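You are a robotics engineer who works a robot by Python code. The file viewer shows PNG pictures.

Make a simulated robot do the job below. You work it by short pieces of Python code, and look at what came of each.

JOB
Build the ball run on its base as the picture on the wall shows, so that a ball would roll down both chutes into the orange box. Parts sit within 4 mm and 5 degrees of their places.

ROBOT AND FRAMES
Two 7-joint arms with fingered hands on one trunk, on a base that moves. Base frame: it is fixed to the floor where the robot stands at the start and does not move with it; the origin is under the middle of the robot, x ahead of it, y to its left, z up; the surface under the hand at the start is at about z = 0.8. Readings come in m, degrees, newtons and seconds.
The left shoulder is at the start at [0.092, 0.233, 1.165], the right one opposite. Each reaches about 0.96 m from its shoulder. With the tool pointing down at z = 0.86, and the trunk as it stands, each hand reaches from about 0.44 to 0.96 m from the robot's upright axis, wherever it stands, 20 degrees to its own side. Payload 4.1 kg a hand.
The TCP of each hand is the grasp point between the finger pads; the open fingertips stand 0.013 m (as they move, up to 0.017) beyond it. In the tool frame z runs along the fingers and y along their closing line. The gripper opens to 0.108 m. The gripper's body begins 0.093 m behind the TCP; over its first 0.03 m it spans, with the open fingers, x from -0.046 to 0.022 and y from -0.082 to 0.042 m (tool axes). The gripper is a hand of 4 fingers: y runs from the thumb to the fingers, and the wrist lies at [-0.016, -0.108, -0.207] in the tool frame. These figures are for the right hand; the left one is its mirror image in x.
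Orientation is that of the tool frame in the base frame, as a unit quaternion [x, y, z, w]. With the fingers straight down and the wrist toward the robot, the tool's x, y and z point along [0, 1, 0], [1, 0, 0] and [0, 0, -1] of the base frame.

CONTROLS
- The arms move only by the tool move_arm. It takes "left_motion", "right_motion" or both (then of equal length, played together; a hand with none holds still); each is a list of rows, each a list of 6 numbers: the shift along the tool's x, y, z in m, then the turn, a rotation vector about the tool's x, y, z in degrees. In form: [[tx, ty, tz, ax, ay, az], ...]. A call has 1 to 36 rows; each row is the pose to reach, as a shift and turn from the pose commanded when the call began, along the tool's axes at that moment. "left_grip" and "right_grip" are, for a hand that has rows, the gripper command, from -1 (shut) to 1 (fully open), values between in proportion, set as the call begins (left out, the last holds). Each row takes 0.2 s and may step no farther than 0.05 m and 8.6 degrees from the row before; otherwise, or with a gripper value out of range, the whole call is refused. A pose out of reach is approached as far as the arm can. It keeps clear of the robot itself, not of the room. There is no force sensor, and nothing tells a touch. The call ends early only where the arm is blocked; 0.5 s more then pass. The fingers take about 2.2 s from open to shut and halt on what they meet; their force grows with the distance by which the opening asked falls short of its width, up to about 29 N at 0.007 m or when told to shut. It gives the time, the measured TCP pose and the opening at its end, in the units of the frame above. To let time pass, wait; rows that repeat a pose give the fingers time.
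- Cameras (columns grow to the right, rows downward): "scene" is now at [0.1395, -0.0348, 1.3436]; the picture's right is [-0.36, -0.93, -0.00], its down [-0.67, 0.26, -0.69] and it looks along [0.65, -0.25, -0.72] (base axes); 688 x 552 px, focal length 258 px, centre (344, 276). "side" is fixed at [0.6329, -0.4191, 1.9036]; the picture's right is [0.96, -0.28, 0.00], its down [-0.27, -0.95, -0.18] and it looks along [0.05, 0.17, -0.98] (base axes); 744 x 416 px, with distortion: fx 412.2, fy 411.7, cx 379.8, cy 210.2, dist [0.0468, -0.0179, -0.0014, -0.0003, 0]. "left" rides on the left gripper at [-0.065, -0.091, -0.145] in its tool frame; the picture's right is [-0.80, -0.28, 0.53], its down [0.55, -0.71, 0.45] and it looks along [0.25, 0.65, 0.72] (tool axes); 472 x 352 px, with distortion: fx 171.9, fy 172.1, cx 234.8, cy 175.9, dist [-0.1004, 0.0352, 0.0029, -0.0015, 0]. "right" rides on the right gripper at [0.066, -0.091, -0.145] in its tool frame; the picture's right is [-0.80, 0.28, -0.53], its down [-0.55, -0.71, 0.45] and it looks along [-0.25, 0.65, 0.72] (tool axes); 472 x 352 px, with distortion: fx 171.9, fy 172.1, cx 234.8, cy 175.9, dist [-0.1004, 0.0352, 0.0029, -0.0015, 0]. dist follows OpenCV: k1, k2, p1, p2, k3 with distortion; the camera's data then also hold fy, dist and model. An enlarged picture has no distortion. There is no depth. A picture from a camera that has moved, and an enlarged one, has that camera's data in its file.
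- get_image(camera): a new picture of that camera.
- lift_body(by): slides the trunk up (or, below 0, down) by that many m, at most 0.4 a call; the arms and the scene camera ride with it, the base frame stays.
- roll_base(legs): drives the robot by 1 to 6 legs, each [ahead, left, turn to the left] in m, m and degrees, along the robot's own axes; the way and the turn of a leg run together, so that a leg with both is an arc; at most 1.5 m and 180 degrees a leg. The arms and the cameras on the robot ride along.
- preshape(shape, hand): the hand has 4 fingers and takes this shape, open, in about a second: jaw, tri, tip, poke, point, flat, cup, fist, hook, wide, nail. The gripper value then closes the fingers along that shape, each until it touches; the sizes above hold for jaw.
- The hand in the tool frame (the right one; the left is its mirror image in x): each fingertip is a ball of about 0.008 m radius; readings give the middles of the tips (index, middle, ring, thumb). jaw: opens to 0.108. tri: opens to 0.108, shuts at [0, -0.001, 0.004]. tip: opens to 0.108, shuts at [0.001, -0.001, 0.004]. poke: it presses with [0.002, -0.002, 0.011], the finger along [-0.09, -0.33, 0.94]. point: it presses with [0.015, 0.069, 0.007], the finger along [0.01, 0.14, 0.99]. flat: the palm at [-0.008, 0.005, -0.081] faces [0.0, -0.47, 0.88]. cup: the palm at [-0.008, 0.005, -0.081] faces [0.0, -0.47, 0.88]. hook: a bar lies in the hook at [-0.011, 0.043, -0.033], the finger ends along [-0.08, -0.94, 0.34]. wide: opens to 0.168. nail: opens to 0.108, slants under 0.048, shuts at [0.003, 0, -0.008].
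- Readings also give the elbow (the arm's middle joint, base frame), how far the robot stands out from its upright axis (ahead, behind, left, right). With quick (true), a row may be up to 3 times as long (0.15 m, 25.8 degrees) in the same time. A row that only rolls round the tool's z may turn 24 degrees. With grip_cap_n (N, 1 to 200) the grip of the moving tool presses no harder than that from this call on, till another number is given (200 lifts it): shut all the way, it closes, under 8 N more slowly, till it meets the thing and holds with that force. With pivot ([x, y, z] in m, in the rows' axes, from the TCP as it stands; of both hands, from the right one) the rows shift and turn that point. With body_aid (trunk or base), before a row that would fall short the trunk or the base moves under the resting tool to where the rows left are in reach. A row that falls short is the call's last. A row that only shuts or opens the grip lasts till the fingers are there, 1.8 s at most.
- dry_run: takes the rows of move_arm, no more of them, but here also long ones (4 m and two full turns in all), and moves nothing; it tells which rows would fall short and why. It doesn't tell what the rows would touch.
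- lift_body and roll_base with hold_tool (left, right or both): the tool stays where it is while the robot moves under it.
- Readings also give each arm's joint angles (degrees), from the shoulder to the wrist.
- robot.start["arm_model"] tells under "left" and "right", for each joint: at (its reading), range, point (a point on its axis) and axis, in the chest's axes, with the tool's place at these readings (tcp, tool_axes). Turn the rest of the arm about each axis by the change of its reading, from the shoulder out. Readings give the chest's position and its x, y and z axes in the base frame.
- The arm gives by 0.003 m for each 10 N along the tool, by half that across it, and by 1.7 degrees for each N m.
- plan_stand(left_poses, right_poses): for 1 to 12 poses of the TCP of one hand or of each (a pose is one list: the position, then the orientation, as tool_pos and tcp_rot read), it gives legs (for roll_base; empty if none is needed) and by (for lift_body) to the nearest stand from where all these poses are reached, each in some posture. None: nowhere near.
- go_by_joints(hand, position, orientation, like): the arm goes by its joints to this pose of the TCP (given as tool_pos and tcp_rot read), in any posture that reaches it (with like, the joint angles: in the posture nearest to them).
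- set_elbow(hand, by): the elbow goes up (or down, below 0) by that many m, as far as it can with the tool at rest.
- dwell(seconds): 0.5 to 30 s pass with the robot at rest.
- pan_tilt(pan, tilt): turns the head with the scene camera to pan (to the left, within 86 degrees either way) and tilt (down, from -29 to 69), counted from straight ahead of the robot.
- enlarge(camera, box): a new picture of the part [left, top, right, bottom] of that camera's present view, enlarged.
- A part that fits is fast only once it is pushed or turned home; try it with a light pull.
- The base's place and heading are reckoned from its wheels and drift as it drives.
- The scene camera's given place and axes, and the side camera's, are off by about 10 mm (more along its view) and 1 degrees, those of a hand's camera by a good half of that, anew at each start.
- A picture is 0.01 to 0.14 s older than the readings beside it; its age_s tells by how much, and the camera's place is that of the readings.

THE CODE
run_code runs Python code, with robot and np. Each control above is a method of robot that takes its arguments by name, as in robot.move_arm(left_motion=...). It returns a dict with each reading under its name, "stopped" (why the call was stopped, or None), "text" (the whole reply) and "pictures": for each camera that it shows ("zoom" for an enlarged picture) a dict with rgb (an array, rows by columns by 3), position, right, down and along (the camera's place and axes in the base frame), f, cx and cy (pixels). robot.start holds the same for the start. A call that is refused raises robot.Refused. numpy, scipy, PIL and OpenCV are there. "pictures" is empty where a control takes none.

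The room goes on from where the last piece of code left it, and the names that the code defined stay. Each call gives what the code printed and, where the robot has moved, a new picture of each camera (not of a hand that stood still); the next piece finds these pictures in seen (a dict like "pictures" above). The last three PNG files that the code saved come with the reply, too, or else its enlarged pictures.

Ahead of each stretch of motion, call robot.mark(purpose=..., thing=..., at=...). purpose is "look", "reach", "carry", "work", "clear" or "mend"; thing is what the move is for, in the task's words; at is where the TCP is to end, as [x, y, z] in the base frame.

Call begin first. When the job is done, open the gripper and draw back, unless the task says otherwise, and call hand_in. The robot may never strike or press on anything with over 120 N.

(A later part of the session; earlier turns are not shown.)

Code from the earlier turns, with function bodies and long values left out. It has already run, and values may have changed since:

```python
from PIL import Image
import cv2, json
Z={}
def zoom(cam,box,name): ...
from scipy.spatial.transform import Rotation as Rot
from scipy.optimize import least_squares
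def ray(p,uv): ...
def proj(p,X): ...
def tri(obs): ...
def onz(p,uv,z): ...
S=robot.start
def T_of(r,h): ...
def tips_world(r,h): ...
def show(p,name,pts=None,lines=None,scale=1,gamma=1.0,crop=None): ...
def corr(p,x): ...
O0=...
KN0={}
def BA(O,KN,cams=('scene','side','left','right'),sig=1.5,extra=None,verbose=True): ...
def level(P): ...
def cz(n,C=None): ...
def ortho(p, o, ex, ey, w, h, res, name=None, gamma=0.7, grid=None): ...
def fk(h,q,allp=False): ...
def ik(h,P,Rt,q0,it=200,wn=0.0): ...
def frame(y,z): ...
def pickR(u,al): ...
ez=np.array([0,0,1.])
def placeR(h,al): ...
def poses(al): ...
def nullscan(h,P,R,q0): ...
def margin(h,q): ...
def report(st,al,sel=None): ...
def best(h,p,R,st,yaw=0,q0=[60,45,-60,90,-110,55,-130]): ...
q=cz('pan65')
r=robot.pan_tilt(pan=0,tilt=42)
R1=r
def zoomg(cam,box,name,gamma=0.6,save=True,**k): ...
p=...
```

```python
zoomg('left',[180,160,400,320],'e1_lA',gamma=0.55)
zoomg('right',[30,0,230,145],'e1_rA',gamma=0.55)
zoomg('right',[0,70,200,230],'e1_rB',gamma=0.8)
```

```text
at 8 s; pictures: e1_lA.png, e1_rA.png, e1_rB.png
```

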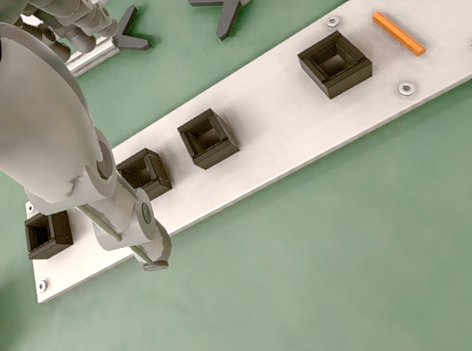

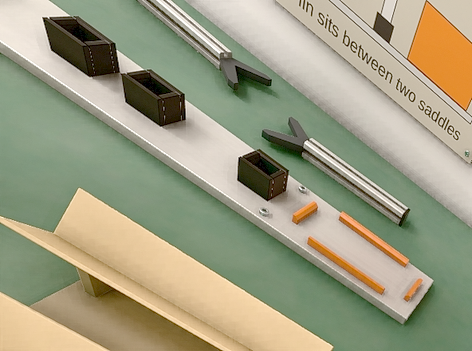

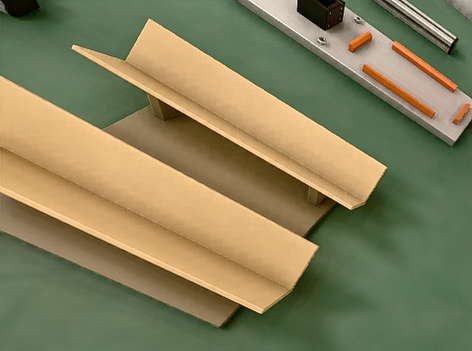

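```python
O=dict(O0)
O.update({
'e1_sA':dict(scrNL=(90.5,406),bNL=(65,430),bFL=(108,299),s1FL=(124,292),s1FR=(201,291),s1NL=(110,338),s1NR=(190,337),s2FL=(377,290),s2FR=(453,289),s2NL=(372,335),s2NR=(451,334),s3FL=(527,288),s3FR=(602,287),s3NL=(526,333),s3NR=(604,332),Lt1=(503,183)),
'e1_sB':dict(scrNR=(245.5,391.5),scrFR=(226,294.5),bFR=(580,286),bNR=(639,408),s4FL=(145,285),s4FR=(218,284),s4NL=(151,327),s4NR=(226,327)),
'e1_sC':dict(cFFL=(38,76),cFFR=(507,70),cFNL=(53,180),cFNR=(555,170),cNFL=(65,271),cNFR=(600,262),cNNL=(85,407),cNNR=(664,395)),
'e1_lA':dict(scrNL=(42,286),scrFL=(30,207),scrNR=(406.5,88.5),scrFR=(333,20.5),bNL=(39,303)),
'e1_rA':dict(scrNR=(264.5,211),scrFR=(302,188),bNR=(406,319),bFR=(434,280)),
'e1_rB':dict(cFFL=(149,18),cFFR=(387,168),cFNL=(73,46),cFNR=(352,209),cNFR=(319,247),cNNR=(262,312),scrNR=(322,40.5)),
'k1_scene':dict(scrNL=(173,472.5),scrFL=(72,410),bFL=(40,428),bNL=(180,511),s1FL=(86,383),s1FR=(177,321)),
'k2_scene':dict(scrNR=(159,277.5),bFR=(270,113),bNR=(364,141),cFFL=(231,354),cFFR=(458,163),cFNR=(523,184),cNFR=(577,199),cNNR=(648,221),cNFL=(366,405)),
})
KN=dict(KN0);KN['Lt1']=tips_world(R1,'left')[3]
CAMS=('scene','side','left','right')
def camfix(p,C):
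    q=corr(p,C[p['cam']])
    if p.get('ep',1)==0 and p['cam']!='side':
        e=C['e0'];Rz=Rot.from_rotvec([0,0,e[2]]).as_matrix()
        q['position']=Rz@q['position']+[e[0],e[1],0]
        for k in('right','down','along'):q[k]=Rz@q[k]
    return q
def BA2(O,KN,sig=1.2,extra=None,init=None):
    names=sorted({k for o in O.values() for k in o if k not in KN})
    names=[k for k in names if len({tuple(np.round(Z[n]['position'],2)) for n,o in O.items() if k in o})>=2]
    X0=np.array([tri([(n,o[k]) for n,o in O.items() if k in o])[0] for k in names])
    pri={c:(np.array([.01,.01,.015]+[np.radians(1)]*3) if c in('scene','side') else np.array([.005,.005,.008]+[np.radians(.6)]*3)) for c in CAMS}
    def res(x,rep=False):
        C={c:x[6*i:6*i+6] for i,c in enumerate(CAMS)};C['e0']=x[24:27];P=dict(zip(names,x[27:].reshape(-1,3)));P.update(KN)
        r=[C[c]/pri[c] for c in CAMS]+[C['e0']/[.02,.02,.02]]
        for n,o in O.items():
            ks=[k for k in o if k in P]
            if not ks: continue
            q=camfix(Z[n],C) if not all(k in KN for k in ks) else corr(Z[n],C[Z[n]['cam']])
            XX=np.array([P[k] for k in ks])
            e=proj(q,XX)-np.array([o[k] for k in ks])
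            pxmm=q['f']/((XX-q['position'])@q['along'])*0.001
            w=1/np.sqrt(sig**2+(pxmm*np.array([1.5 if k in KN else 0.3 for k in ks]))**2)
            r.append((e*w[:,None]).ravel())
            if rep: print(n,{k:tuple(np.round(v,1).tolist()) for k,v in zip(ks,e) if np.abs(v).max()>2.5},'rms',np.sqrt((e**2).mean()).round(2))
        if extra: r.append(extra(P))
        return (C,P) if rep else np.concatenate(r)
    s=least_squares(res,np.r_[np.zeros(27),X0.ravel()],loss='soft_l1',f_scale=2.0,x_scale=0.01)
    C,P=res(s.x,True)
    cov=np.linalg.inv(s.jac.T@s.jac);sd=np.sqrt(np.diag(cov))
    for i,c in enumerate(CAMS): print(c,(C[c][:3]*1000).round(1),np.degrees(C[c][3:]).round(2),'sd',(sd[6*i:6*i+3]*1000).round(1),np.degrees(sd[6*i+3:6*i+6]).round(2))
    print('e0',C['e0'],'pt sd mm',(sd[27:].reshape(-1,3).mean(0)*1000).round(1))
    return C,P
C,P=BA2(O,KN,extra=level)
for k,v in P.items():
    if k not in KN: print(k,v,end='; ')
```

```text
s12_side {} rms 0.85
s34_side {} rms 0.92
s12_scene {'s1NL': (0.4, 3.0), 's1NR': (1.3, 2.7)} rms 1.23
baseR_scene {} rms 1.07
baseB_side {} rms 0.78
base_left {} rms 0.52
chutes1 {} rms 0.92
chutes2 {} rms 0.99
chutes3 {} rms 0.58
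poster {} rms 0.42
poster2 {} rms 0.7
box_scene {} rms 0.67
box_side {} rms 0.94
rh_scene {'Rm': (-2.3, -5.8), 'Rr': (-5.7, -1.9), 'Rt': (-3.4, -3.7)} rms 3.57
lh_scene {'Lt': (3.8, -0.8), 'Lr': (6.8, 1.7)} rms 3.37
e1_sA {'Lt1': (3.4, 1.4)} rms 0.98
e1_sB {} rms 0.48
e1_sC {} rms 0.72
e1_lA {} rms 0.31
e1_rA {} rms 0.62
e1_rB {} rms 0.57
k1_scene {'bNL': (-9.8, -1.5)} rms 2.96
k2_scene {} rms 0.44
scene [ 4.3  1.8 -9.1] [-0.61  0.12 -0.21] sd [0.8 0.8 0.6] [0.07 0.08 0.05]
side [-2.   4.8  0.1] [0.15 0.47 0.12] sd [5.1 3.3 2.6] [0.17 0.25 0.11]
left [-5.5  0.3 -2.1] [ 0.32  0.07 -0.14] sd [1.6 1.9 2.3] [0.24 0.24 0.13]
right [-2.4  3.3  6.5] [ 0.06 -0.67  0.63] sd [1.8 1.7 2.4] [0.22 0.23 0.19]
e0 [ 0.0009 -0.0031 -0.0004] pt sd mm [2.7 1.1 2.2]
bFL [ 0.8452 -0.0894  0.8114]; bFR [ 0.8574 -0.6088  0.8113]; bNL [ 0.755  -0.092   0.8111]; bNR [ 0.7678 -0.6102  0.8114]; cFFL [ 0.6426 -0.3857  0.8488]; cFFR [ 0.6467 -0.5826  0.8487]; cFNL [ 0.5887 -0.3872  0.8487]; cFNR [ 0.5929 -0.5831  0.8488]; cNFL [ 0.547  -0.3881  0.8485]; cNFR [ 0.551  -0.5846  0.8488]; cNNL [ 0.4921 -0.39    0.8491]; cNNR [ 0.4968 -0.5853  0.8491]; poBL [ 1.0499 -0.1438  0.8804]; poBR [ 1.0589 -0.5436  0.8804]; poTL [ 1.0496 -0.1438  1.1604]; poTR [ 1.0589 -0.5434  1.1603]; s1FL [ 0.8171 -0.1082  0.8372]; s1FR [ 0.8179 -0.1412  0.837 ]; s1NL [ 0.7851 -0.1093  0.8377]; s1NR [ 0.7859 -0.1422  0.8377]; s2FL [ 0.8195 -0.2183  0.837 ]; s2FR [ 0.8205 -0.2508  0.8369]; s2NL [ 0.7877 -0.2191  0.8376]; s2NR [ 0.7892 -0.2523  0.8372]; s3FL [ 0.8212 -0.2834  0.8371]; s3FR [ 0.8218 -0.316   0.8371]; s3NL [ 0.7889 -0.2841  0.8377]; s3NR [ 0.7897 -0.3168  0.8376]; s4FL [ 0.824  -0.3932  0.8368]; s4FR [ 0.8244 -0.4261  0.8371]; s4NL [ 0.7916 -0.3935  0.8377]; s4NR [ 0.7921 -0.4265  0.8376]; scrFL [ 0.8356 -0.0993  0.8159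]; scrFR [ 0.8435 -0.4343  0.8158]; scrNL [ 0.7654 -0.1011  0.816 ]; scrNR [ 0.7734 -0.4356  0.8156]; xFR [ 0.7807 -0.0044  0.8843]; xNL [0.7101 0.1147 0.8845]; xNR [ 0.7261 -0.0111  0.8845]; xbNR [ 0.726  -0.0112  0.8011];
at 8 s; pictures: none, as the robot has not moved
```

```python
def cz(n): return camfix(Z[n],C)
ZT=0.7995
ims=[]
post={}
for nm,img,head,foot in [('A','pA_side',((346,306),(382,297)),((284,55),(316,47))),('C','pC_side',((331,130),(367,116)),((428,360),(466,346))),('N1','postsN_side',((232,116),(258,108)),((277,258),(305,249))),('N2','postsN_side',((451,267),(475,256)),((505,374),(530,363)))]:
    q=cz(img);h=np.mean([onz(q,u,ZT+0.02) for u in head],0);f=np.mean([onz(q,u,ZT+.02) for u in foot],0)
    u=(h-f)/np.linalg.norm(h-f);n=np.cross(u,ez);post[nm]=(h,u)
    o=h+u*0.05-n*0.045;o[2]=ZT+0.014
    im=ortho(q,o,n,-u,0.09,0.23,0.0003)
    for k in range(0,10):
        cv2.line(im,(int(150+(k-4)*33.33),0),(int(150+(k-4)*33.33),6),(255,255,0),1)
    for k in range(0,23): cv2.line(im,(0,int(k*33.33)),(6,int(k*33.33)),(255,255,0),1)
    ims.append(im)
Image.fromarray(np.hstack(ims)).save('posts_top.png')
zoomg('scene',[170,345,280,405],'e1_N1',gamma=0.7)
zoomg('scene',[265,290,355,355],'e1_N2',gamma=0.7)
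```

```text
at 8 s; pictures: posts_top.png, e1_N1.png, e1_N2.png
```

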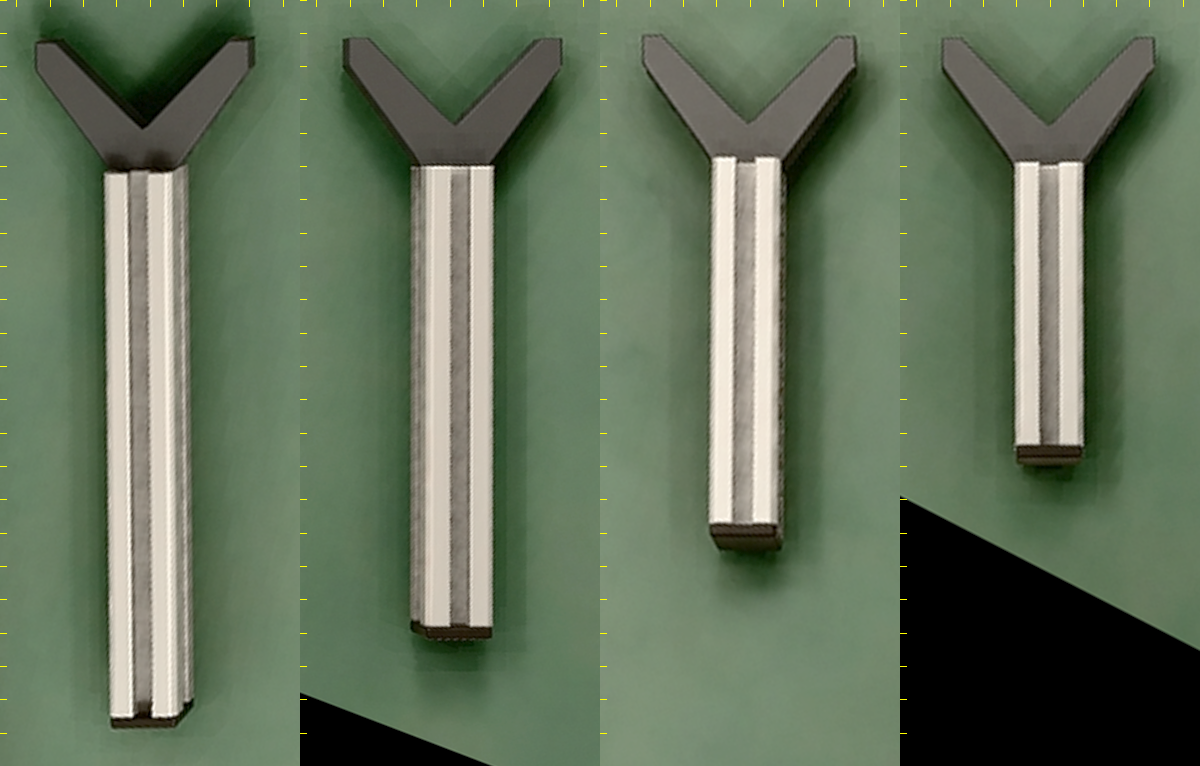

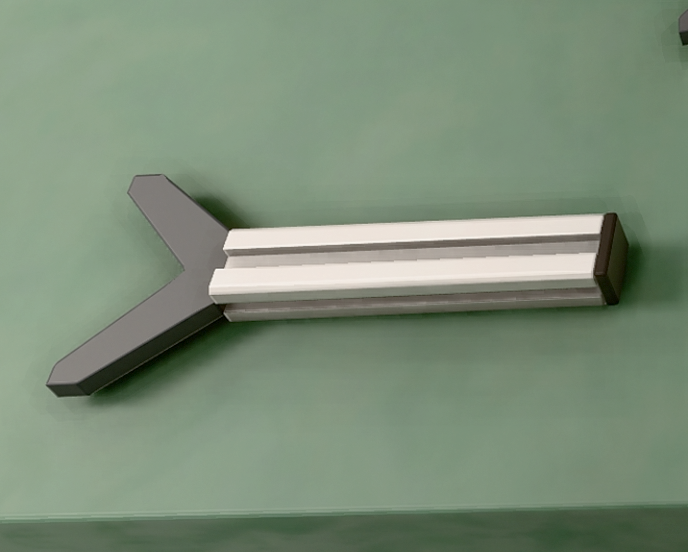

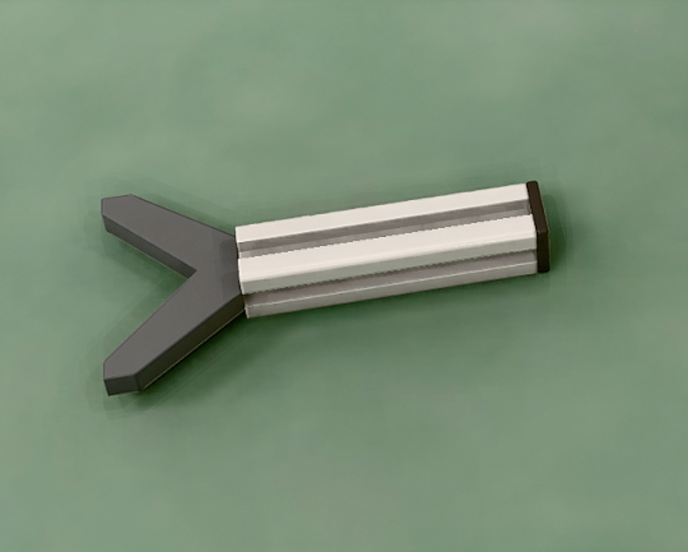

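```python
from scipy.spatial import ConvexHull
from scipy.ndimage import map_coordinates,gaussian_filter1d
class Part:
    def __init__(s,V,crease=False,use=True):
        s.V=np.array(V,float);H=ConvexHull(s.V);eq=[];s.crease=crease;s.use=use
        for e in H.equations:
            if not any(np.allclose(e,f,atol=1e-7) for f in eq): eq.append(e)
        s.eq=np.array(eq);on=np.abs(s.V@s.eq[:,:3].T+s.eq[:,3])<1e-7;s.E=[]
        for i in range(len(s.V)):
            for j in range(i):
                f=np.where(on[i]&on[j])[0]
                if len(f)>=2: s.E.append((s.V[i],s.V[j],s.eq[f[0]],s.eq[f[1]]))
    def hit(s,o,X,eps=3e-4,tmax=1.0):
        d=X-o;a=d@s.eq[:,:3].T;b=s.eq[:,:3]@o+s.eq[:,3]+eps
        with np.errstate(divide='ignore',invalid='ignore'): t=-b/a
        t0=np.where(a<0,t,-np.inf).max(1);t1=np.where(a>0,t,np.inf).min(1)
        return (t0<t1)&(t0<tmax)&(t1>0)
def boxV(x0,x1,y0,y1,z0,z1): return [[x,y,z] for x in(x0,x1) for y in(y0,y1) for z in(z0,z1)]
def octV(w,c,z0,z1,wy=None):
    wy=wy or w
    return [[sx*a,sy*b,z] for sx in(1,-1) for sy in(1,-1) for a,b in((w,wy-c),(w-c,wy)) for z in(z0,z1)]
def post_model(L):
    arm=[(0,0),(.010,0),(.032,.030),(.032,.038),(.026,.038),(0,.012)]
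    return [Part(octV(.010,.001,.003,L)),Part(octV(.010,.001,0,.003))]+[Part([[s*x,y,L+z] for x,z in arm for y in(-.004,.004)],crease=False) for s in(1,-1)]
def samples(M,R,t,cam,step=0.0015,occ=()):
    o=R.T@(cam['position']-t);Pp=[];D=[]
    for pt in M:
        if not pt.use: continue
        for a,b,e1,e2 in pt.E:
            f1=e1[:3]@o+e1[3]>0;f2=e2[:3]@o+e2[3]>0
            if (f1!=f2) or (f1 and f2 and pt.crease):
                l=np.linalg.norm(b-a)
                if l<0.003: continue
                n=max(1,int(l/step));s=(np.arange(n)+.5)/n
                s=s[(s*l>0.0007)&((1-s)*l>0.0007)]
                X=a+s[:,None]*(b-a)
                # drop points lying in another part's surface interior (shared faces)
                if f1!=f2:
                    m=e1[:3]+e2[:3];m/=np.linalg.norm(m)
                    nb=(e2 if f1 else e1)[:3]
                    keep=np.ones(len(X),bool)
                    for p2 in M:
                        if p2 is pt: continue
                        keep&=~((((X+nb*2e-4-(e1 if f1 else e2)[:3]*2e-4)@p2.eq[:,:3].T+p2.eq[:,3]).max(1)<0)&(getattr(p2,'tag',0)==getattr(pt,'tag',0)))
                    X=X[keep]
                Pp.append(X);D.append(np.tile((b-a)/l,(len(X),1)))
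    Pp=np.vstack(Pp);D=np.vstack(D);vis=np.ones(len(Pp),bool)
    for pt in M: vis&=~pt.hit(o,Pp)
    W=Pp@R.T+t
    for (M2,R2,t2) in occ:
        o2=R2.T@(cam['position']-t2)
        for pt in M2: vis&=~pt.hit(o2,(W-t2)@R2)
    uv=proj(cam,W);h,w=cam['rgb'].shape[:2]
    vis&=(uv[:,0]>3)&(uv[:,0]<w-4)&(uv[:,1]>3)&(uv[:,1]<h-4)&((W-cam['position'])@cam['along']>0.02)
    if cam.get('mask') is not None:
        ui=np.clip(uv.round().astype(int),0,[w-1,h-1]);vis&=~cam['mask'][ui[:,1],ui[:,0]]
    return Pp[vis],D[vis]
def search(cam,W,Dw,rng_mm):
    if '_g' not in cam: cam['_g']=cv2.GaussianBlur(((cam['rgb']/255.)**0.75).astype(np.float32),(0,0),0.6)
    uv=proj(cam,W);d=proj(cam,W+Dw*1e-4)-uv;ln=np.linalg.norm(d,axis=1);d/=ln[:,None];n=np.stack([-d[:,1],d[:,0]],1)
    pxmm=cam['f']/np.mean((W-cam['position'])@cam['along'])*1e-3
    w=max(2.0,rng_mm*pxmm);s=np.arange(-w-1,w+1.01,0.25)
    prof=0
    for k in(-1.5,0,1.5):
        Q=uv[:,None]+s[None,:,None]*n[:,None]+k*d[:,None]
        prof=prof+np.stack([map_coordinates(cam['_g'][...,c],[Q[...,1],Q[...,0]],order=1,mode='nearest') for c in range(3)],-1)/3
    g=np.linalg.norm(gaussian_filter1d(prof,2,axis=1,order=1,mode='nearest'),axis=-1)*4
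    pk=(g>=np.roll(g,1,1))&(g>=np.roll(g,-1,1));pk[:,:3]=False;pk[:,-3:]=False
    sc=np.sqrt(g)*pk*np.exp(-0.5*(s/(0.7*w))**2);i=sc.argmax(1);gm=(g*pk)[np.arange(len(i)),i]
    ok=(gm>0.02)&(ln>0.2*pxmm*0.1)
    return uv+s[i][:,None]*n,n,ok,np.minimum(1,gm/0.06),pxmm
def draw(cam,items,name=None,gamma=0.7,scale=1,crop=None):
    im=((cam['rgb']/255.)**gamma*255).astype(np.uint8);off=np.zeros(2)
    if crop is not None: im=im[crop[1]:crop[3],crop[0]:crop[2]];off=np.array(crop[:2],float)
    if scale!=1: im=cv2.resize(im,None,fx=scale,fy=scale,interpolation=cv2.INTER_CUBIC)
    im=np.ascontiguousarray(im)
    for k,(M,R,t) in enumerate(items):
        Pp,_=samples(M,R,t,cam,step=0.001,occ=[it for j,it in enumerate(items) if j!=k])
        if len(Pp)==0: continue
        for u in (proj(cam,Pp@R.T+t)-off+.5)*scale-.5:
            x,y=int(round(u[0])),int(round(u[1]))
            if 0<=x<im.shape[1] and 0<=y<im.shape[0]: im[y,x]=[(0,255,255),(255,0,255),(255,0,0),(0,0,255)][k%4]
    if name: Image.fromarray(im).save(name+'.png')
    return im
def fit(M,R,t,cams,rngs=(4,3,2,1.5,1,1),dof=(0,1,2,3,4,5),occ=(),piv=None,prior=None,verbose=True):
    R=R.copy();t=np.array(t,float);dof=list(dof)
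    piv=np.mean(np.vstack([p.V for p in M]),0) if piv is None else np.array(piv)
    for rg in rngs:
        dat=[]
        for c in cams:
            Pp,D=samples(M,R,t,c,occ=occ)
            if len(Pp)<3: continue
            m,n,ok,w,pxmm=search(c,Pp@R.T+t,D@R.T,rg);dat.append((c,Pp[ok],m[ok],n[ok],w[ok],pxmm))
        c0=R@piv+t
        def pose(x):
            v=np.zeros(6);v[dof]=x;dR=Rot.from_rotvec(v[3:]/50).as_matrix()
            return dR@R,dR@(t-c0)+c0+v[:3]*1e-3
        def res(x):
            R2,t2=pose(x)
            return np.concatenate([((proj(c,Pp@R2.T+t2)-m)*n).sum(1)*w/np.hypot(0.7,0.2*pxmm) for c,Pp,m,n,w,pxmm in dat]+[x*0.05])
        s=least_squares(res,np.zeros(len(dof)),loss='cauchy',f_scale=max(1.0,rg*0.7))
        R,t=pose(s.x)
    if verbose:
        sd=np.sqrt(np.diag(np.linalg.inv(s.jac.T@s.jac)))
        print('fit n',[len(d[1]) for d in dat],'med res px',[np.median(np.abs(((proj(c,Pp@R.T+t)-m)*n).sum(1))).round(2) for c,Pp,m,n,w,pxmm in dat],'sd',sd.round(2))
    return R,t
LEN=dict(A=.1655,C=.1405,N1=.1122,N2=.0873)
PM={k:post_model(v) for k,v in LEN.items()}
PP={}
views=dict(A=['pA_side','e1_sA','baseL_scene','e1_rA'],C=['pC_side','e1_sB','baseR_scene','e1_rA'],N1=['postsN_side','e1_N1','postsN_scene'],N2=['postsN_side','e1_N2','postsN_scene'])
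for k in LEN:
    h,u=post[k];n=np.cross(u,ez);R=np.stack([np.cross(ez,u),ez,u],1);t=h-u*LEN[k];t[2]=ZT+.01
    R,t=fit(PM[k],R,t,[cz(v) for v in views[k]],dof=(0,1,2,5))
    PP[k]=(R,t);print(k,'foot',t,'axis',R[:,2],np.degrees(np.arctan2(R[1,2],R[0,2])).round(2))
draw(cz('e1_N1'),[(PM['N1'],*PP['N1'])],'f1');draw(cz('pA_side'),[(PM['A'],*PP['A'])],'f2');draw(cz('e1_sA'),[(PM['A'],*PP['A'])],'f3')
```

```text
fit n [371, 341, 398, 242] med res px [np.float64(0.26), np.float64(0.32), np.float64(0.45), np.float64(0.25)] sd [0.05 0.04 0.04 0.02]
A foot [ 0.9779 -0.0864  0.81  ] axis [-0.0703 -0.9975  0.    ] -94.03
fit n [370, 338, 337, 336] med res px [np.float64(0.25), np.float64(0.24), np.float64(0.48), np.float64(0.49)] sd [0.04 0.04 0.05 0.02]
C foot [ 0.9352 -0.5286  0.8101] axis [-0.0799  0.9968  0.    ] 94.58
fit n [315, 300, 300] med res px [np.float64(0.25), np.float64(0.88), np.float64(0.51)] sd [0.03 0.04 0.07 0.02]
N1 foot [ 0.4886 -0.1833  0.8102] axis [-0.0489  0.9988  0.    ] 92.8
fit n [265, 283, 263] med res px [np.float64(0.25), np.float64(0.97), np.float64(0.38)] sd [0.05 0.04 0.08 0.04]
N2 foot [ 0.6212 -0.3056  0.8102] axis [-0.196   0.9806  0.    ] 101.3
at 8 s; pictures: f1.png, f2.png, f3.png
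```

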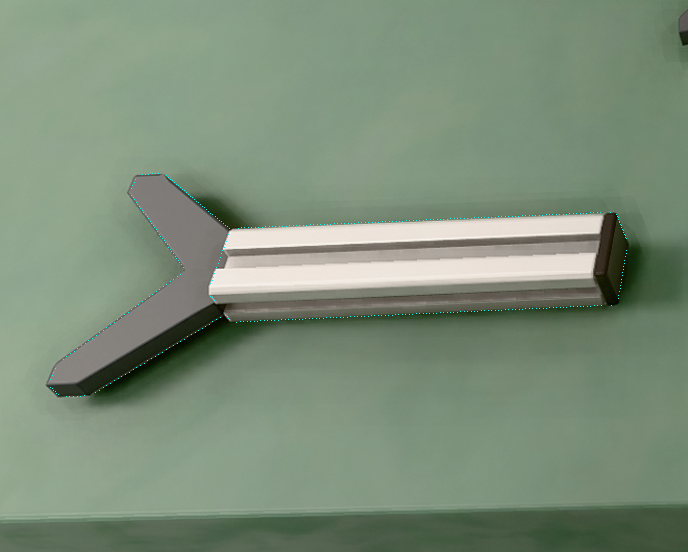

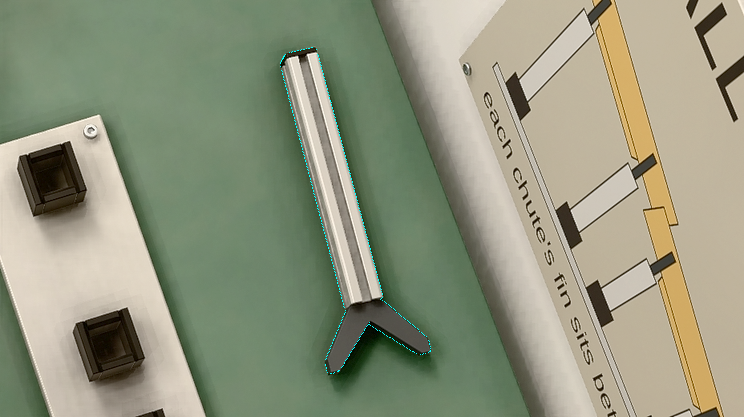

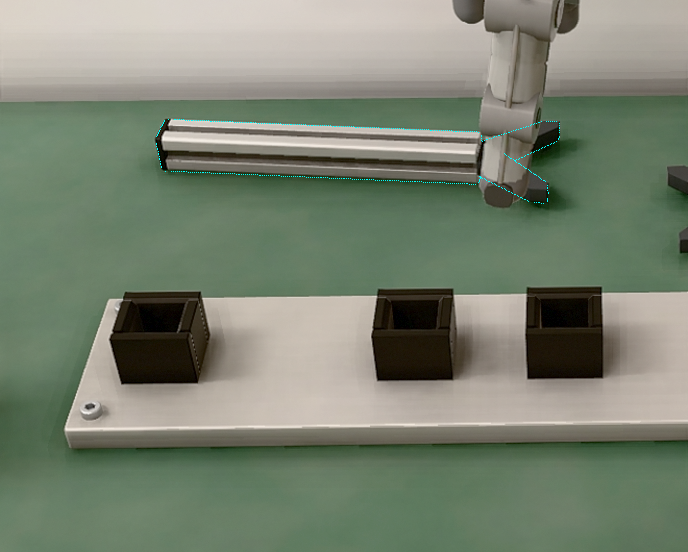

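```python
SY=[0,-.110,-.175,-.285]
def base_model(w=.0162,hs=.0255):
    M=[Part(boxV(-.045,.045,-.4855,.0345,-.012,0))]
    for i,y in enumerate(SY):
        p=Part(boxV(-w,w,y-w,y+w,0,hs),crease=False);p.tag=i+1;M.append(p)
    return M
BM=base_model()
th=np.radians(1.36);Rb=Rot.from_rotvec([0,0,th]).as_matrix();tb=np.array([0.8015,-0.1252,0.812])
bviews=['s12_side','s34_side','baseB_side','e1_sA','e1_sB','s12_scene','baseR_scene','e1_rA','e1_lA']
Rb,tb=fit(BM,Rb,tb,[cz(v) for v in bviews],rngs=(2,1.5,1,1),dof=(0,1,2,5))
print(tb,Rot.from_matrix(Rb).as_rotvec(degrees=True))
draw(cz('e1_sA'),[(BM,Rb,tb)],'f1',scale=1.5);draw(cz('s34_side'),[(BM,Rb,tb)],'f2',scale=1.5,gamma=.5)
im=ortho(cz('baseB_side'),tb+Rb@[0.05,-0.26,0.006],-Rb[:,1],-Rb[:,0],0.24,0.10,0.00025,'f3')
```

```text
fit n [496, 448, 658, 696, 526, 694, 707, 911, 894] med res px [np.float64(0.52), np.float64(0.49), np.float64(0.46), np.float64(0.5), np.float64(0.45), np.float64(0.52), np.float64(0.52), np.float64(0.46), np.float64(0.28)] sd [0.02 0.02 0.02 0.01]
[ 0.8013 -0.1247  0.8117] [0.     0.     1.3733]
at 8 s; pictures: f1.png, f2.png, f3.png
```

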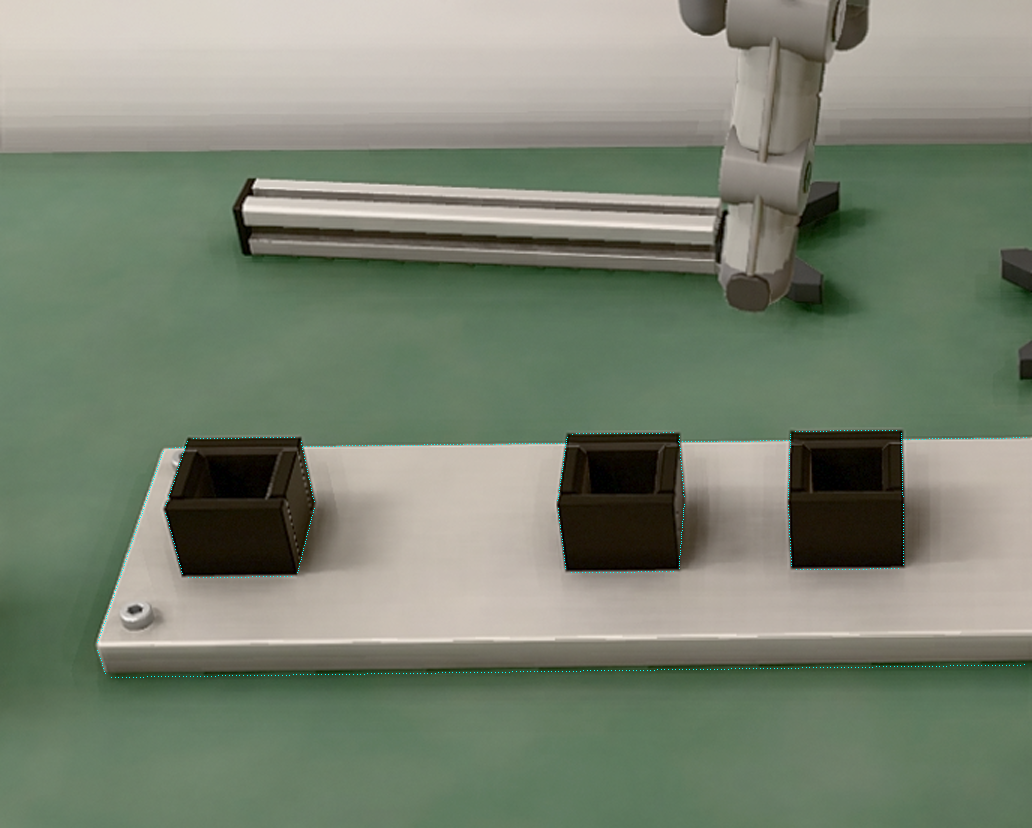

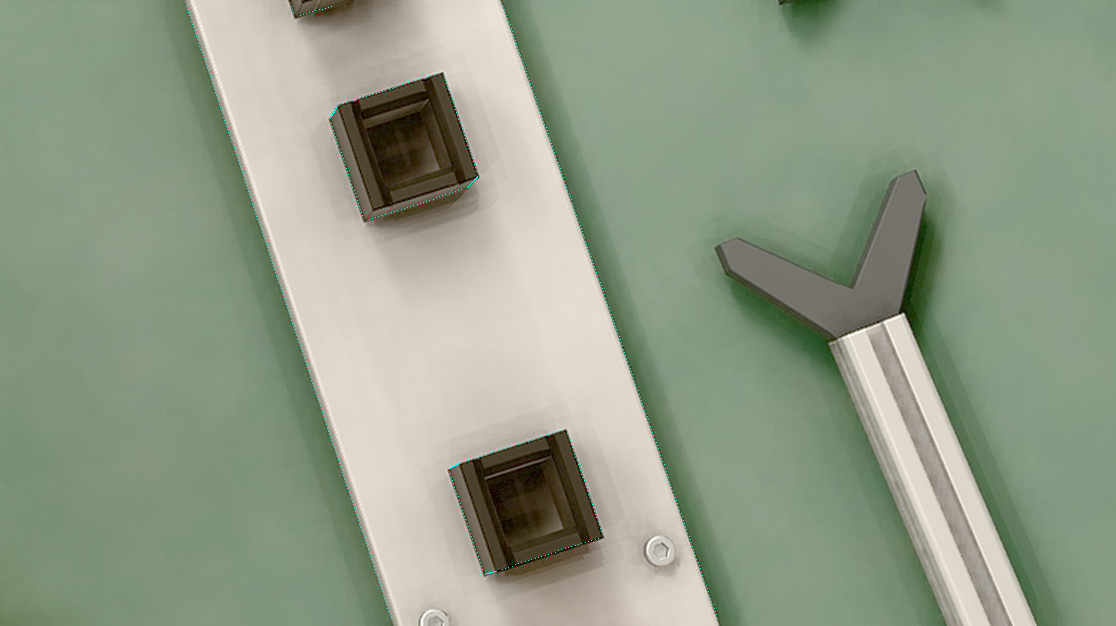

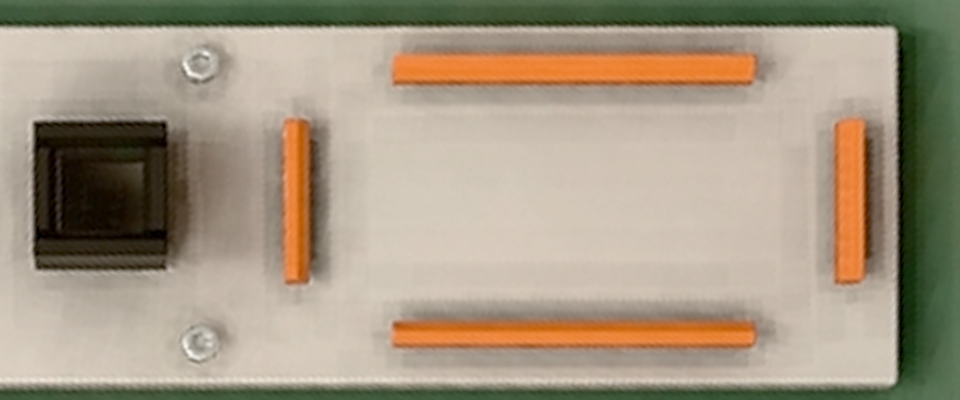

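```python
bx,by=Rb[:,0],Rb[:,1]
def chest(r): return np.array(r['chest position']),np.array(r['chest axes']).T
def capsules(h,q,r):
    c,Rc=chest(r);p,R,pts,axs=fk(h,q,True)
    # J5/J6 axis crossing
    A=np.stack([axs[4],-axs[5]],1);s=np.linalg.lstsq(A,pts[5]-pts[4],rcond=None)[0];w=pts[5]+s[1]*axs[5];d6=(w-pts[5])/np.linalg.norm(w-pts[5])
    A=np.stack([axs[4],-axs[3]],1);s=np.linalg.lstsq(A,pts[3]-pts[4],rcond=None)[0];e=pts[3]+s[1]*axs[3]
    L=[('upper',pts[1],pts[3],.06),('elbow',pts[3]-.02*axs[3],pts[3]+.02*axs[3],.062),('fore0',e,pts[4],.05),('fore',pts[4],w,.042),('drum',pts[5]-.01*d6,w,.05),('hand',pts[5],pts[6]+(pts[6]-pts[5])*.6,.045)]
    return [(n,Rc@a+c,Rc@b+c,rr) for n,a,b,rr in L]
def drawcaps(cam,caps,name,scale=1.5):
    im=cv2.resize(((cam['rgb']/255.)**.8*255).astype(np.uint8),None,fx=scale,fy=scale)
    for n,a,b,rr in caps:
        for s in np.linspace(0,1,5):
            X=a+s*(b-a);z=(X-cam['position'])@cam['along']
            if z<0.1: continue
            u=proj(cam,X)[0]*scale;cv2.circle(im,(int(u[0]),int(u[1])),int(rr*cam['f']/z*scale),(255,0,0),1,cv2.LINE_AA)
    Image.fromarray(im).save(name+'.png')
drawcaps(cz('st1_side'),capsules('left',R1['left_joint angles'],R1),'f1')
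drawcaps(camfix(dict(Z['pan65'],ep=1),C),capsules('right',S['right_joint angles'],S),'f2')
drawcaps(cz('st1_scene'),capsules('left',R1['left_joint angles'],R1),'f3')
def rows_from(p0,R0,path):
    return [np.r_[R0.T@(p-p0),Rot.from_matrix(R0.T@R).as_rotvec(degrees=True)].tolist() for p,R in path]
p0,R0=T_of(R1,'left');R0=R0.as_matrix()
Rp,tp_=PP['A'];pg=tp_+Rp[:,2]*.115;pg[2]=.82
d=robot.dry_run(left_motion=rows_from(p0,R0,[(pg+[0,0,.06],pickR(Rp[:,2],22)),(pg,pickR(Rp[:,2],22))]))
print(d)
```

```text
{'stopped': None, 'text': 'every row is in reach\nleft fingertips at the last pose, as now bent (base frame): [[1.028, -0.211, 0.815], [1.031, -0.194, 0.822], [1.032, -0.179, 0.832], [0.908, -0.189, 0.823]]', 'every row is in reach': '', 'left fingertips at the last pose, as now bent (base frame)': [[1.028, -0.211, 0.815], [1.031, -0.194, 0.822], [1.032, -0.179, 0.832], [0.908, -0.189, 0.823]], 'pictures': {}}
at 8 s; pictures: scene, side, f1.png, f2.png, f3.png
```

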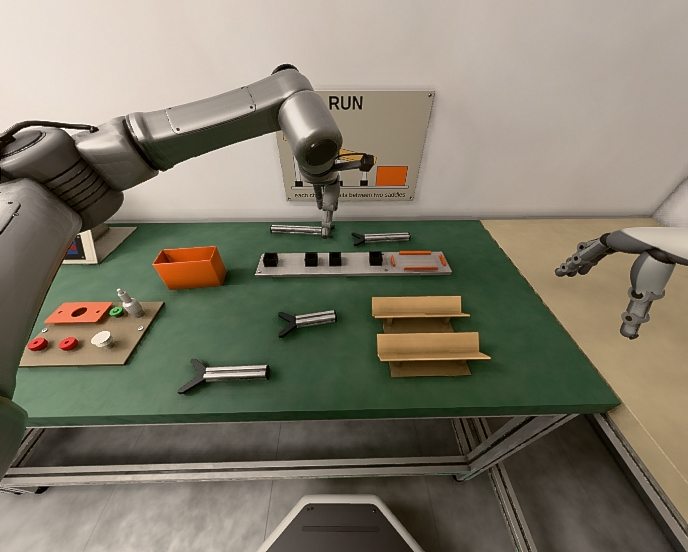

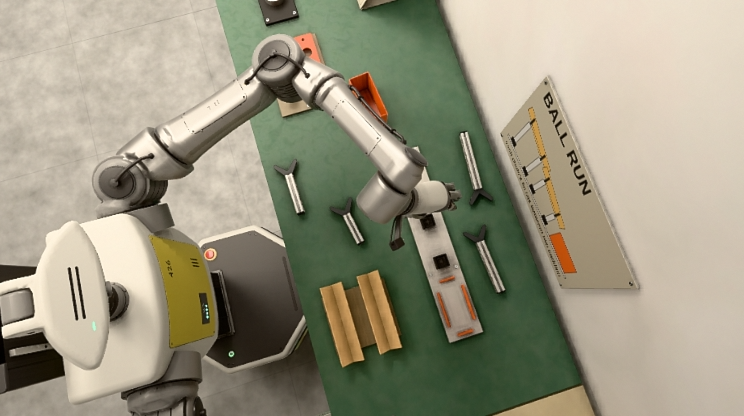

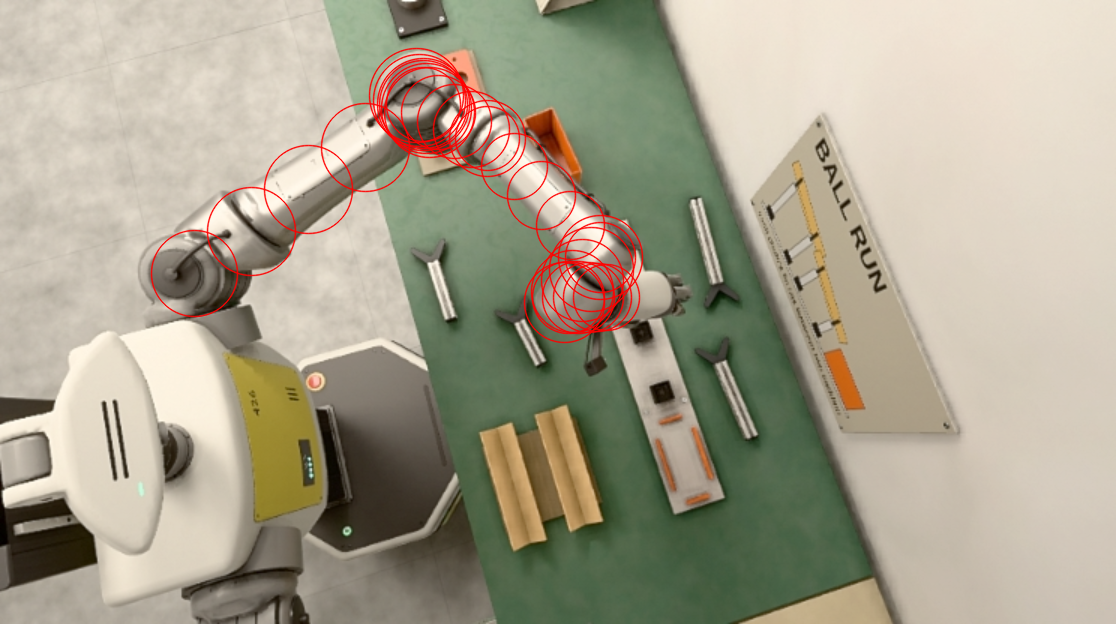

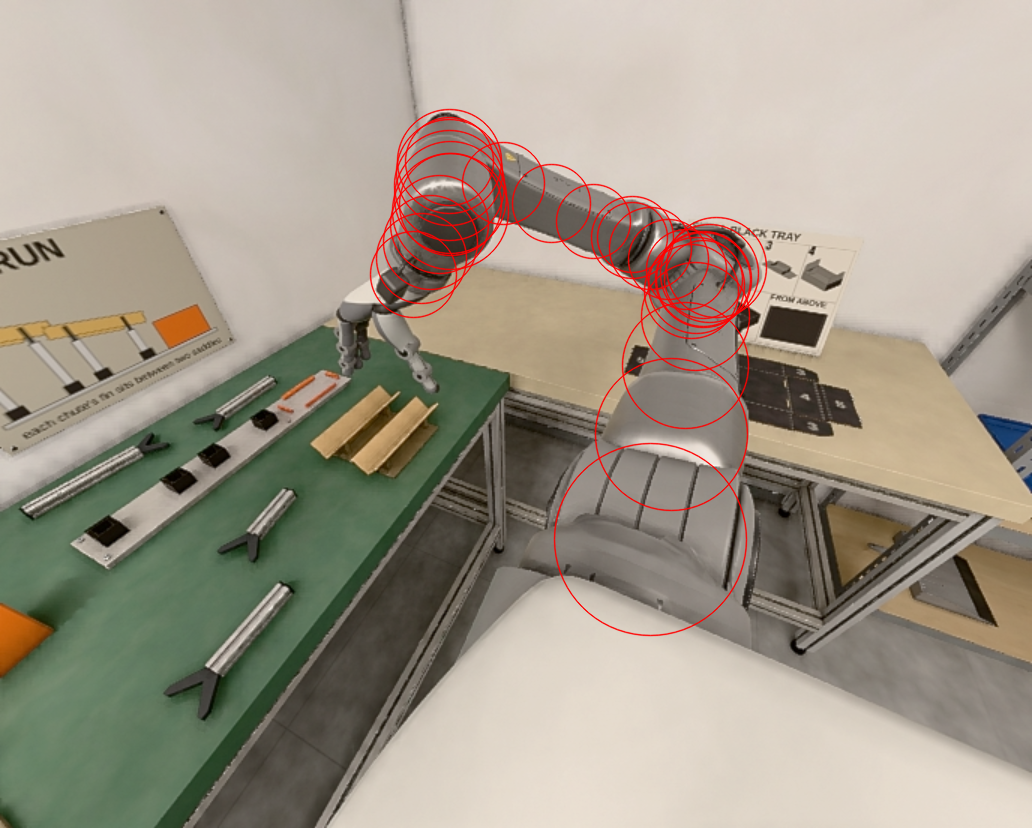

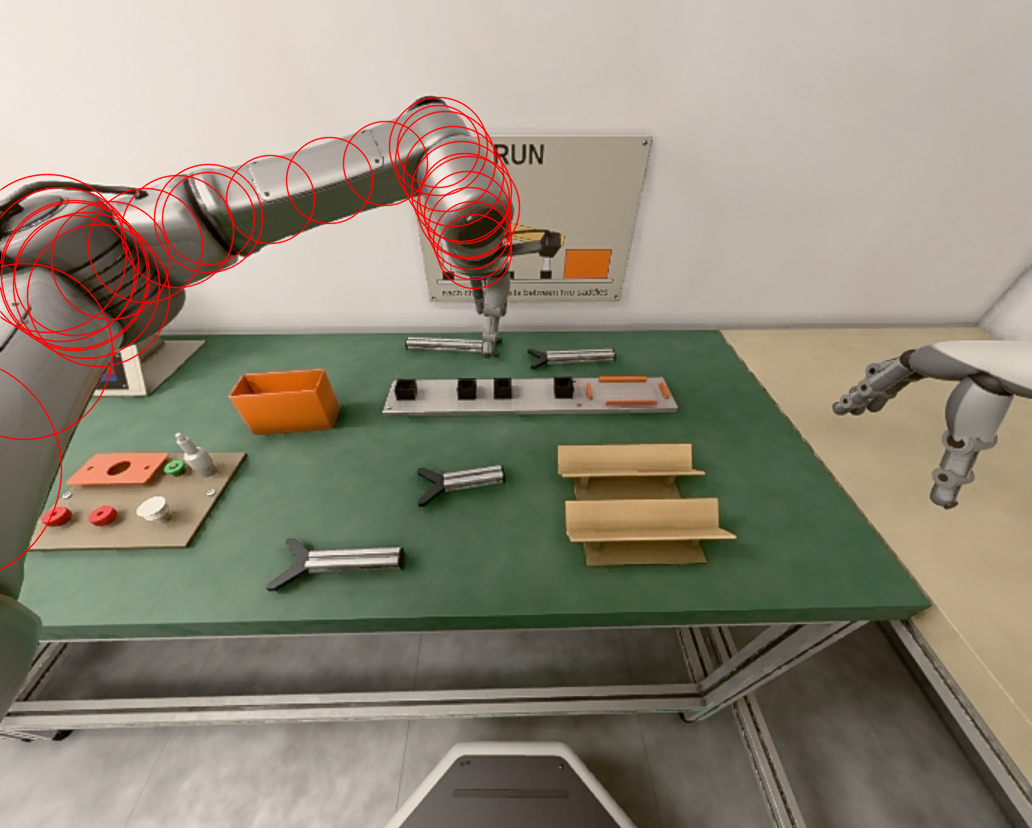

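```python
from scipy.spatial.transform import Slerp
from scipy.interpolate import PchipInterpolator
def pose(r,h):
    p,R=T_of(r,h);return p,R.as_matrix()
def make_path(p0,R0,wps,v=0.04,w=7.0,ease=True,minrows=1):
    P=np.array([p0]+[w_[0] for w_ in wps],float);Rs=Rot.from_matrix([R0]+[w_[1] for w_ in wps])
    cost=[max(np.linalg.norm(P[i+1]-P[i])/v,np.degrees((Rs[i].inv()*Rs[i+1]).magnitude())/w,1e-3) for i in range(len(P)-1)]
    s=np.r_[0,np.cumsum(cost)];f=PchipInterpolator(s,P) if len(P)>2 else (lambda t:np.array([P[0]+(P[1]-P[0])*x/s[-1] for x in t]));sl=Slerp(s,Rs)
    n=max(minrows,int(np.ceil(s[-1]*(1.25 if ease else 1))))
    while True:
        u=np.arange(1,n+1)/n
        if ease: u=0.55*u+0.45*(0.5-0.5*np.cos(np.pi*u))
        t=np.clip(u*s[-1],0,s[-1]);X=f(t);Q=sl(t)
        dp=np.linalg.norm(np.diff(np.vstack([p0,X]),axis=0),axis=1).max()
        QQ=Rot.concatenate([Rs[0],Q]);dr=np.degrees((QQ[:-1].inv()*QQ[1:]).magnitude()).max()
        if dp<0.049 and dr<8.4: break
        n+=1
    return list(zip(X,Q.as_matrix()))
def simulate(h,path,r,q=None):
    c,Rc=chest(r);q=np.array(r[h+'_joint angles']) if q is None else q;out=[]
    for p,R in path:
        q,e,mg=ik(h,Rc.T@(p-c),Rc.T@R,q,it=50);out.append((q,e))
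    return out
OBS={'table':(0.42,1.06,-0.8,0.9,0.7,0.80),'side table':(-0.56,1.06,-1.5,-0.76,0.7,0.80),'box':(0.708,0.782,-0.012,0.125,0.8,0.885),'knobs':(0.50,0.69,0.04,0.32,0.8,0.875),'chutes':(0.49,0.65,-0.59,-0.385,0.8,0.85),'wall':(1.05,1.2,-2,2,0,2),'sockets':(0.785,0.825,-0.43,-0.108,0.8,0.838)}
def clearance(h,q,r,obs=None):
    out={}
    for n,a,b,rr in capsules(h,q,r):
        if n=='elbow': rr+=0.012
        X=a+np.linspace(0,1,12)[:,None]*(b-a)
        for k,B in (obs or OBS).items():
            lo=np.array(B[0::2]);hi=np.array(B[1::2]);d=np.linalg.norm(np.maximum(0,np.maximum(lo-X,X-hi)),axis=1).min()-rr
            out[(n,k)]=d
    k=min(out,key=out.get);return round(out[k],3),k
print('peg',tri([(cz('start_scene'),(198,286)),(cz('st1_scene'),(119,290))]))
def post_target(k,dz=0.0,flip=False):
    t=tb+by*SY[k]+ez*dz
    return (Rb@np.diag([-1,-1,1]) if flip else Rb),t
def placeR(h,al):
    a=np.radians(al);s=1 if h=='right' else -1
    return frame(bx,s*np.cos(a)*by-np.sin(a)*ez)
al=22;Rg=pickR(Rp[:,2],al)
path1=make_path(p0,R0,[(pg+[-.01,0,.07],Rg),(pg,Rg)])
hov=post_target(0,0.04)[1]+ez*.115
path2=make_path(pg,Rg,[(pg+[-.015,0,.06],Rg),(hov+[0.04,0,.05],Rot.from_matrix(Rg).__mul__(Rot.from_rotvec(0.75*Rot.from_matrix(Rg.T@placeR('left',al)).as_rotvec())).as_matrix()),(hov,placeR('left',al)),(hov-ez*.04,placeR('left',al))])
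for q,e in simulate('left',path1+path2,R1): print(q.round(0),round(e,4),clearance('left',q,R1),capsules('left',q,R1)[1][1].round(2))
c,Rc=chest(R1)
for q in nullscan('left',Rc.T@(path2[-1][0]-c),Rc.T@path2[-1][1],q): print('ns',q.round(0),clearance('left',q,R1),capsules('left',q,R1)[1][1].round(2))
```

```text
peg (array([0.6264, 0.1377, 0.8874]), [0.7, 0.7])
[  91.   41.  -65.   82. -117.   83. -121.] 0.0 (np.float64(0.164), ('elbow', 'knobs')) [0.57 0.04 1.15]
[  91.   40.  -66.   76. -117.   81. -128.] 0.0 (np.float64(0.163), ('elbow', 'knobs')) [0.57 0.03 1.15]
[  91.   38.  -67.   68. -118.   79. -135.] 0.0 (np.float64(0.161), ('elbow', 'knobs')) [0.57 0.02 1.15]
[  91.   35.  -69.   60. -120.   76. -142.] 0.0 (np.float64(0.144), ('hand', 'wall')) [ 0.58 -0.    1.14]
[  91.   32.  -70.   52. -122.   74. -147.] 0.0 (np.float64(0.12), ('hand', 'wall')) [ 0.58 -0.02  1.14]
[  91.   29.  -72.   47. -124.   72. -151.] 0.0 (np.float64(0.105), ('hand', 'wall')) [ 0.59 -0.04  1.13]
[  90.   27.  -72.   44. -125.   70. -151.] 0.0 (np.float64(0.098), ('hand', 'wall')) [ 0.59 -0.05  1.12]
[  88.   26.  -73.   42. -126.   68. -151.] 0.0 (np.float64(0.094), ('hand', 'wall')) [ 0.59 -0.06  1.1 ]
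[  86.   24.  -73.   41. -127.   66. -150.] 0.0 (np.float64(0.093), ('hand', 'wall')) [ 0.59 -0.06  1.09]
[  88.   26.  -73.   43. -126.   68. -150.] 0.0 (np.float64(0.097), ('hand', 'wall')) [ 0.59 -0.05  1.1 ]
[  89.   28.  -73.   46. -126.   70. -150.] 0.0 (np.float64(0.103), ('hand', 'wall')) [ 0.59 -0.05  1.11]
[  90.   29.  -72.   48. -125.   72. -149.] 0.0 (np.float64(0.109), ('hand', 'wall')) [ 0.59 -0.04  1.12]
[  90.   33.  -70.   52. -122.   72. -148.] 0.0 (np.float64(0.116), ('hand', 'wall')) [ 0.58 -0.01  1.13]
[  89.   37.  -68.   56. -119.   72. -147.] 0.0 (np.float64(0.124), ('hand', 'wall')) [0.58 0.01 1.13]
[  88.   40.  -65.   60. -115.   71. -145.] 0.0 (np.float64(0.133), ('hand', 'wall')) [0.57 0.04 1.13]
[  86.   44.  -62.   63. -112.   70. -144.] 0.0 (np.float64(0.142), ('elbow', 'knobs')) [0.56 0.07 1.13]
[  84.   48.  -58.   66. -107.   68. -144.] 0.0 (np.float64(0.138), ('elbow', 'knobs')) [0.55 0.09 1.13]
[  81.   52.  -55.   69. -103.   67. -143.] 0.0 (np.float64(0.131), ('elbow', 'knobs')) [0.53 0.12 1.12]
[  78.   55.  -51.   72.  -98.   64. -143.] 0.0 (np.float64(0.122), ('elbow', 'knobs')) [0.52 0.14 1.11]
[  74.   58.  -48.   74.  -94.   62. -142.] 0.0 (np.float64(0.11), ('elbow', 'knobs')) [0.5  0.16 1.1 ]
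[  70.   60.  -45.   76.  -89.   59. -142.] 0.0 (np.float64(0.097), ('elbow', 'knobs')) [0.49 0.18 1.08]
[  65.   62.  -41.   79.  -85.   56. -142.] 0.0 (np.float64(0.083), ('elbow', 'knobs')) [0.47 0.2  1.07]
[  61.   63.  -39.   81.  -81.   52. -141.] 0.0 (np.float64(0.069), ('elbow', 'knobs')) [0.46 0.21 1.05]
[  55.   64.  -36.   84.  -78.   48. -141.] 0.0 (np.float64(0.054), ('elbow', 'knobs')) [0.44 0.22 1.03]
[  49.   63.  -33.   87.  -75.   44. -141.] 0.0 (np.float64(0.042), ('elbow', 'knobs')) [0.43 0.23 1.01]
[  44.   62.  -30.   89.  -72.   40. -143.] 0.0 (np.float64(0.033), ('elbow', 'knobs')) [0.42 0.23 0.98]
[  40.   60.  -28.   89.  -69.   38. -147.] 0.0 (np.float64(0.019), ('fore0', 'knobs')) [0.41 0.23 0.95]
[  38.   59.  -28.   88.  -69.   37. -149.] 0.0 (np.float64(0.004), ('fore0', 'knobs')) [0.4  0.23 0.94]
[  36.   57.  -28.   88.  -69.   36. -151.] 0.0 (np.float64(-0.013), ('fore0', 'knobs')) [0.4  0.22 0.93]
ns [  46.   68.  -53.   92.  -40.   21. -169.] (np.float64(-0.001), ('drum', 'box')) [0.41 0.24 1.  ]
ns [  44.   67.  -49.   91.  -45.   23. -166.] (np.float64(0.0), ('drum', 'box')) [0.4  0.24 0.99]
ns [  42.   66.  -45.   90.  -50.   25. -162.] (np.float64(0.002), ('drum', 'box')) [0.4  0.24 0.98]
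ns [  41.   64.  -41.   89.  -55.   27. -159.] (np.float64(0.003), ('drum', 'box')) [0.4  0.24 0.97]
ns [  39.   62.  -37.   89.  -60.   30. -156.] (np.float64(0.005), ('drum', 'box')) [0.4  0.23 0.96]
ns [  37.   60.  -32.   88.  -64.   33. -153.] (np.float64(-0.003), ('fore0', 'knobs')) [0.4  0.23 0.94]
ns [  36.   57.  -28.   88.  -69.   36. -151.] (np.float64(-0.013), ('fore0', 'knobs')) [0.4  0.22 0.93]
ns [  35.   54.  -23.   87.  -73.   40. -150.] (np.float64(-0.025), ('fore0', 'knobs')) [0.4  0.21 0.91]
ns [  33.   51.  -19.   87.  -78.   43. -148.] (np.float64(-0.036), ('fore0', 'knobs')) [0.4  0.21 0.9 ]
ns [  32.   48.  -14.   87.  -82.   47. -147.] (np.float64(-0.048), ('fore0', 'knobs')) [0.4  0.19 0.88]
ns [  32.   45.  -10.   87.  -86.   51. -147.] (np.float64(-0.05), ('fore0', 'knobs')) [0.4  0.18 0.86]
ns [  31.   41.   -5.   87.  -90.   55. -147.] (np.float64(-0.05), ('fore0', 'knobs')) [0.4  0.17 0.85]
ns [  31.   38.   -1.   87.  -93.   59. -147.] (np.float64(-0.062), ('elbow', 'table')) [0.41 0.15 0.83]
ns [  31.   34.    4.   87.  -97.   63. -147.] (np.float64(-0.072), ('elbow', 'table')) [0.41 0.14 0.82]
ns [  31.   30.    8.   87. -101.   68. -148.] (np.float64(-0.074), ('elbow', 'table')) [0.41 0.12 0.81]
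ns [  32.   27.   12.   87. -104.   72. -149.] (np.float64(-0.074), ('elbow', 'table')) [0.42 0.1  0.8 ]
ns [  33.   23.   17.   87. -108.   76. -150.] (np.float64(-0.074), ('elbow', 'table')) [0.42 0.08 0.79]
ns [  34.   19.   21.   88. -112.   80. -152.] (np.float64(-0.074), ('elbow', 'table')) [0.43 0.06 0.78]
ns [  35.   16.   25.   88. -115.   84. -153.] (np.float64(-0.074), ('elbow', 'table')) [0.43 0.03 0.78]
ns [  36.   13.   30.   88. -119.   87. -155.] (np.float64(-0.074), ('elbow', 'table')) [0.44 0.01 0.77]
ns [  38.    9.   34.   89. -123.   91. -157.] (np.float64(-0.074), ('elbow', 'table')) [ 0.45 -0.01  0.77]
ns [  39.    6.   39.   89. -126.   95. -160.] (np.float64(-0.074), ('elbow', 'table')) [ 0.45 -0.03  0.77]
ns [  41.    3.   43.   90. -130.   98. -162.] (np.float64(-0.074), ('elbow', 'table')) [ 0.46 -0.05  0.78]
ns [  43.    0.   48.   91. -134.  101. -165.] (np.float64(-0.074), ('elbow', 'table')) [ 0.46 -0.07  0.78]
ns [  46.   -2.   52.   91. -138.  104. -167.] (np.float64(-0.074), ('elbow', 'table')) [ 0.47 -0.09  0.79]
ns [  48.   -4.   57.   92. -141.  106. -170.] (np.float64(-0.074), ('elbow', 'table')) [ 0.48 -0.11  0.8 ]
at 8 s; pictures: none, as the robot has not moved
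```

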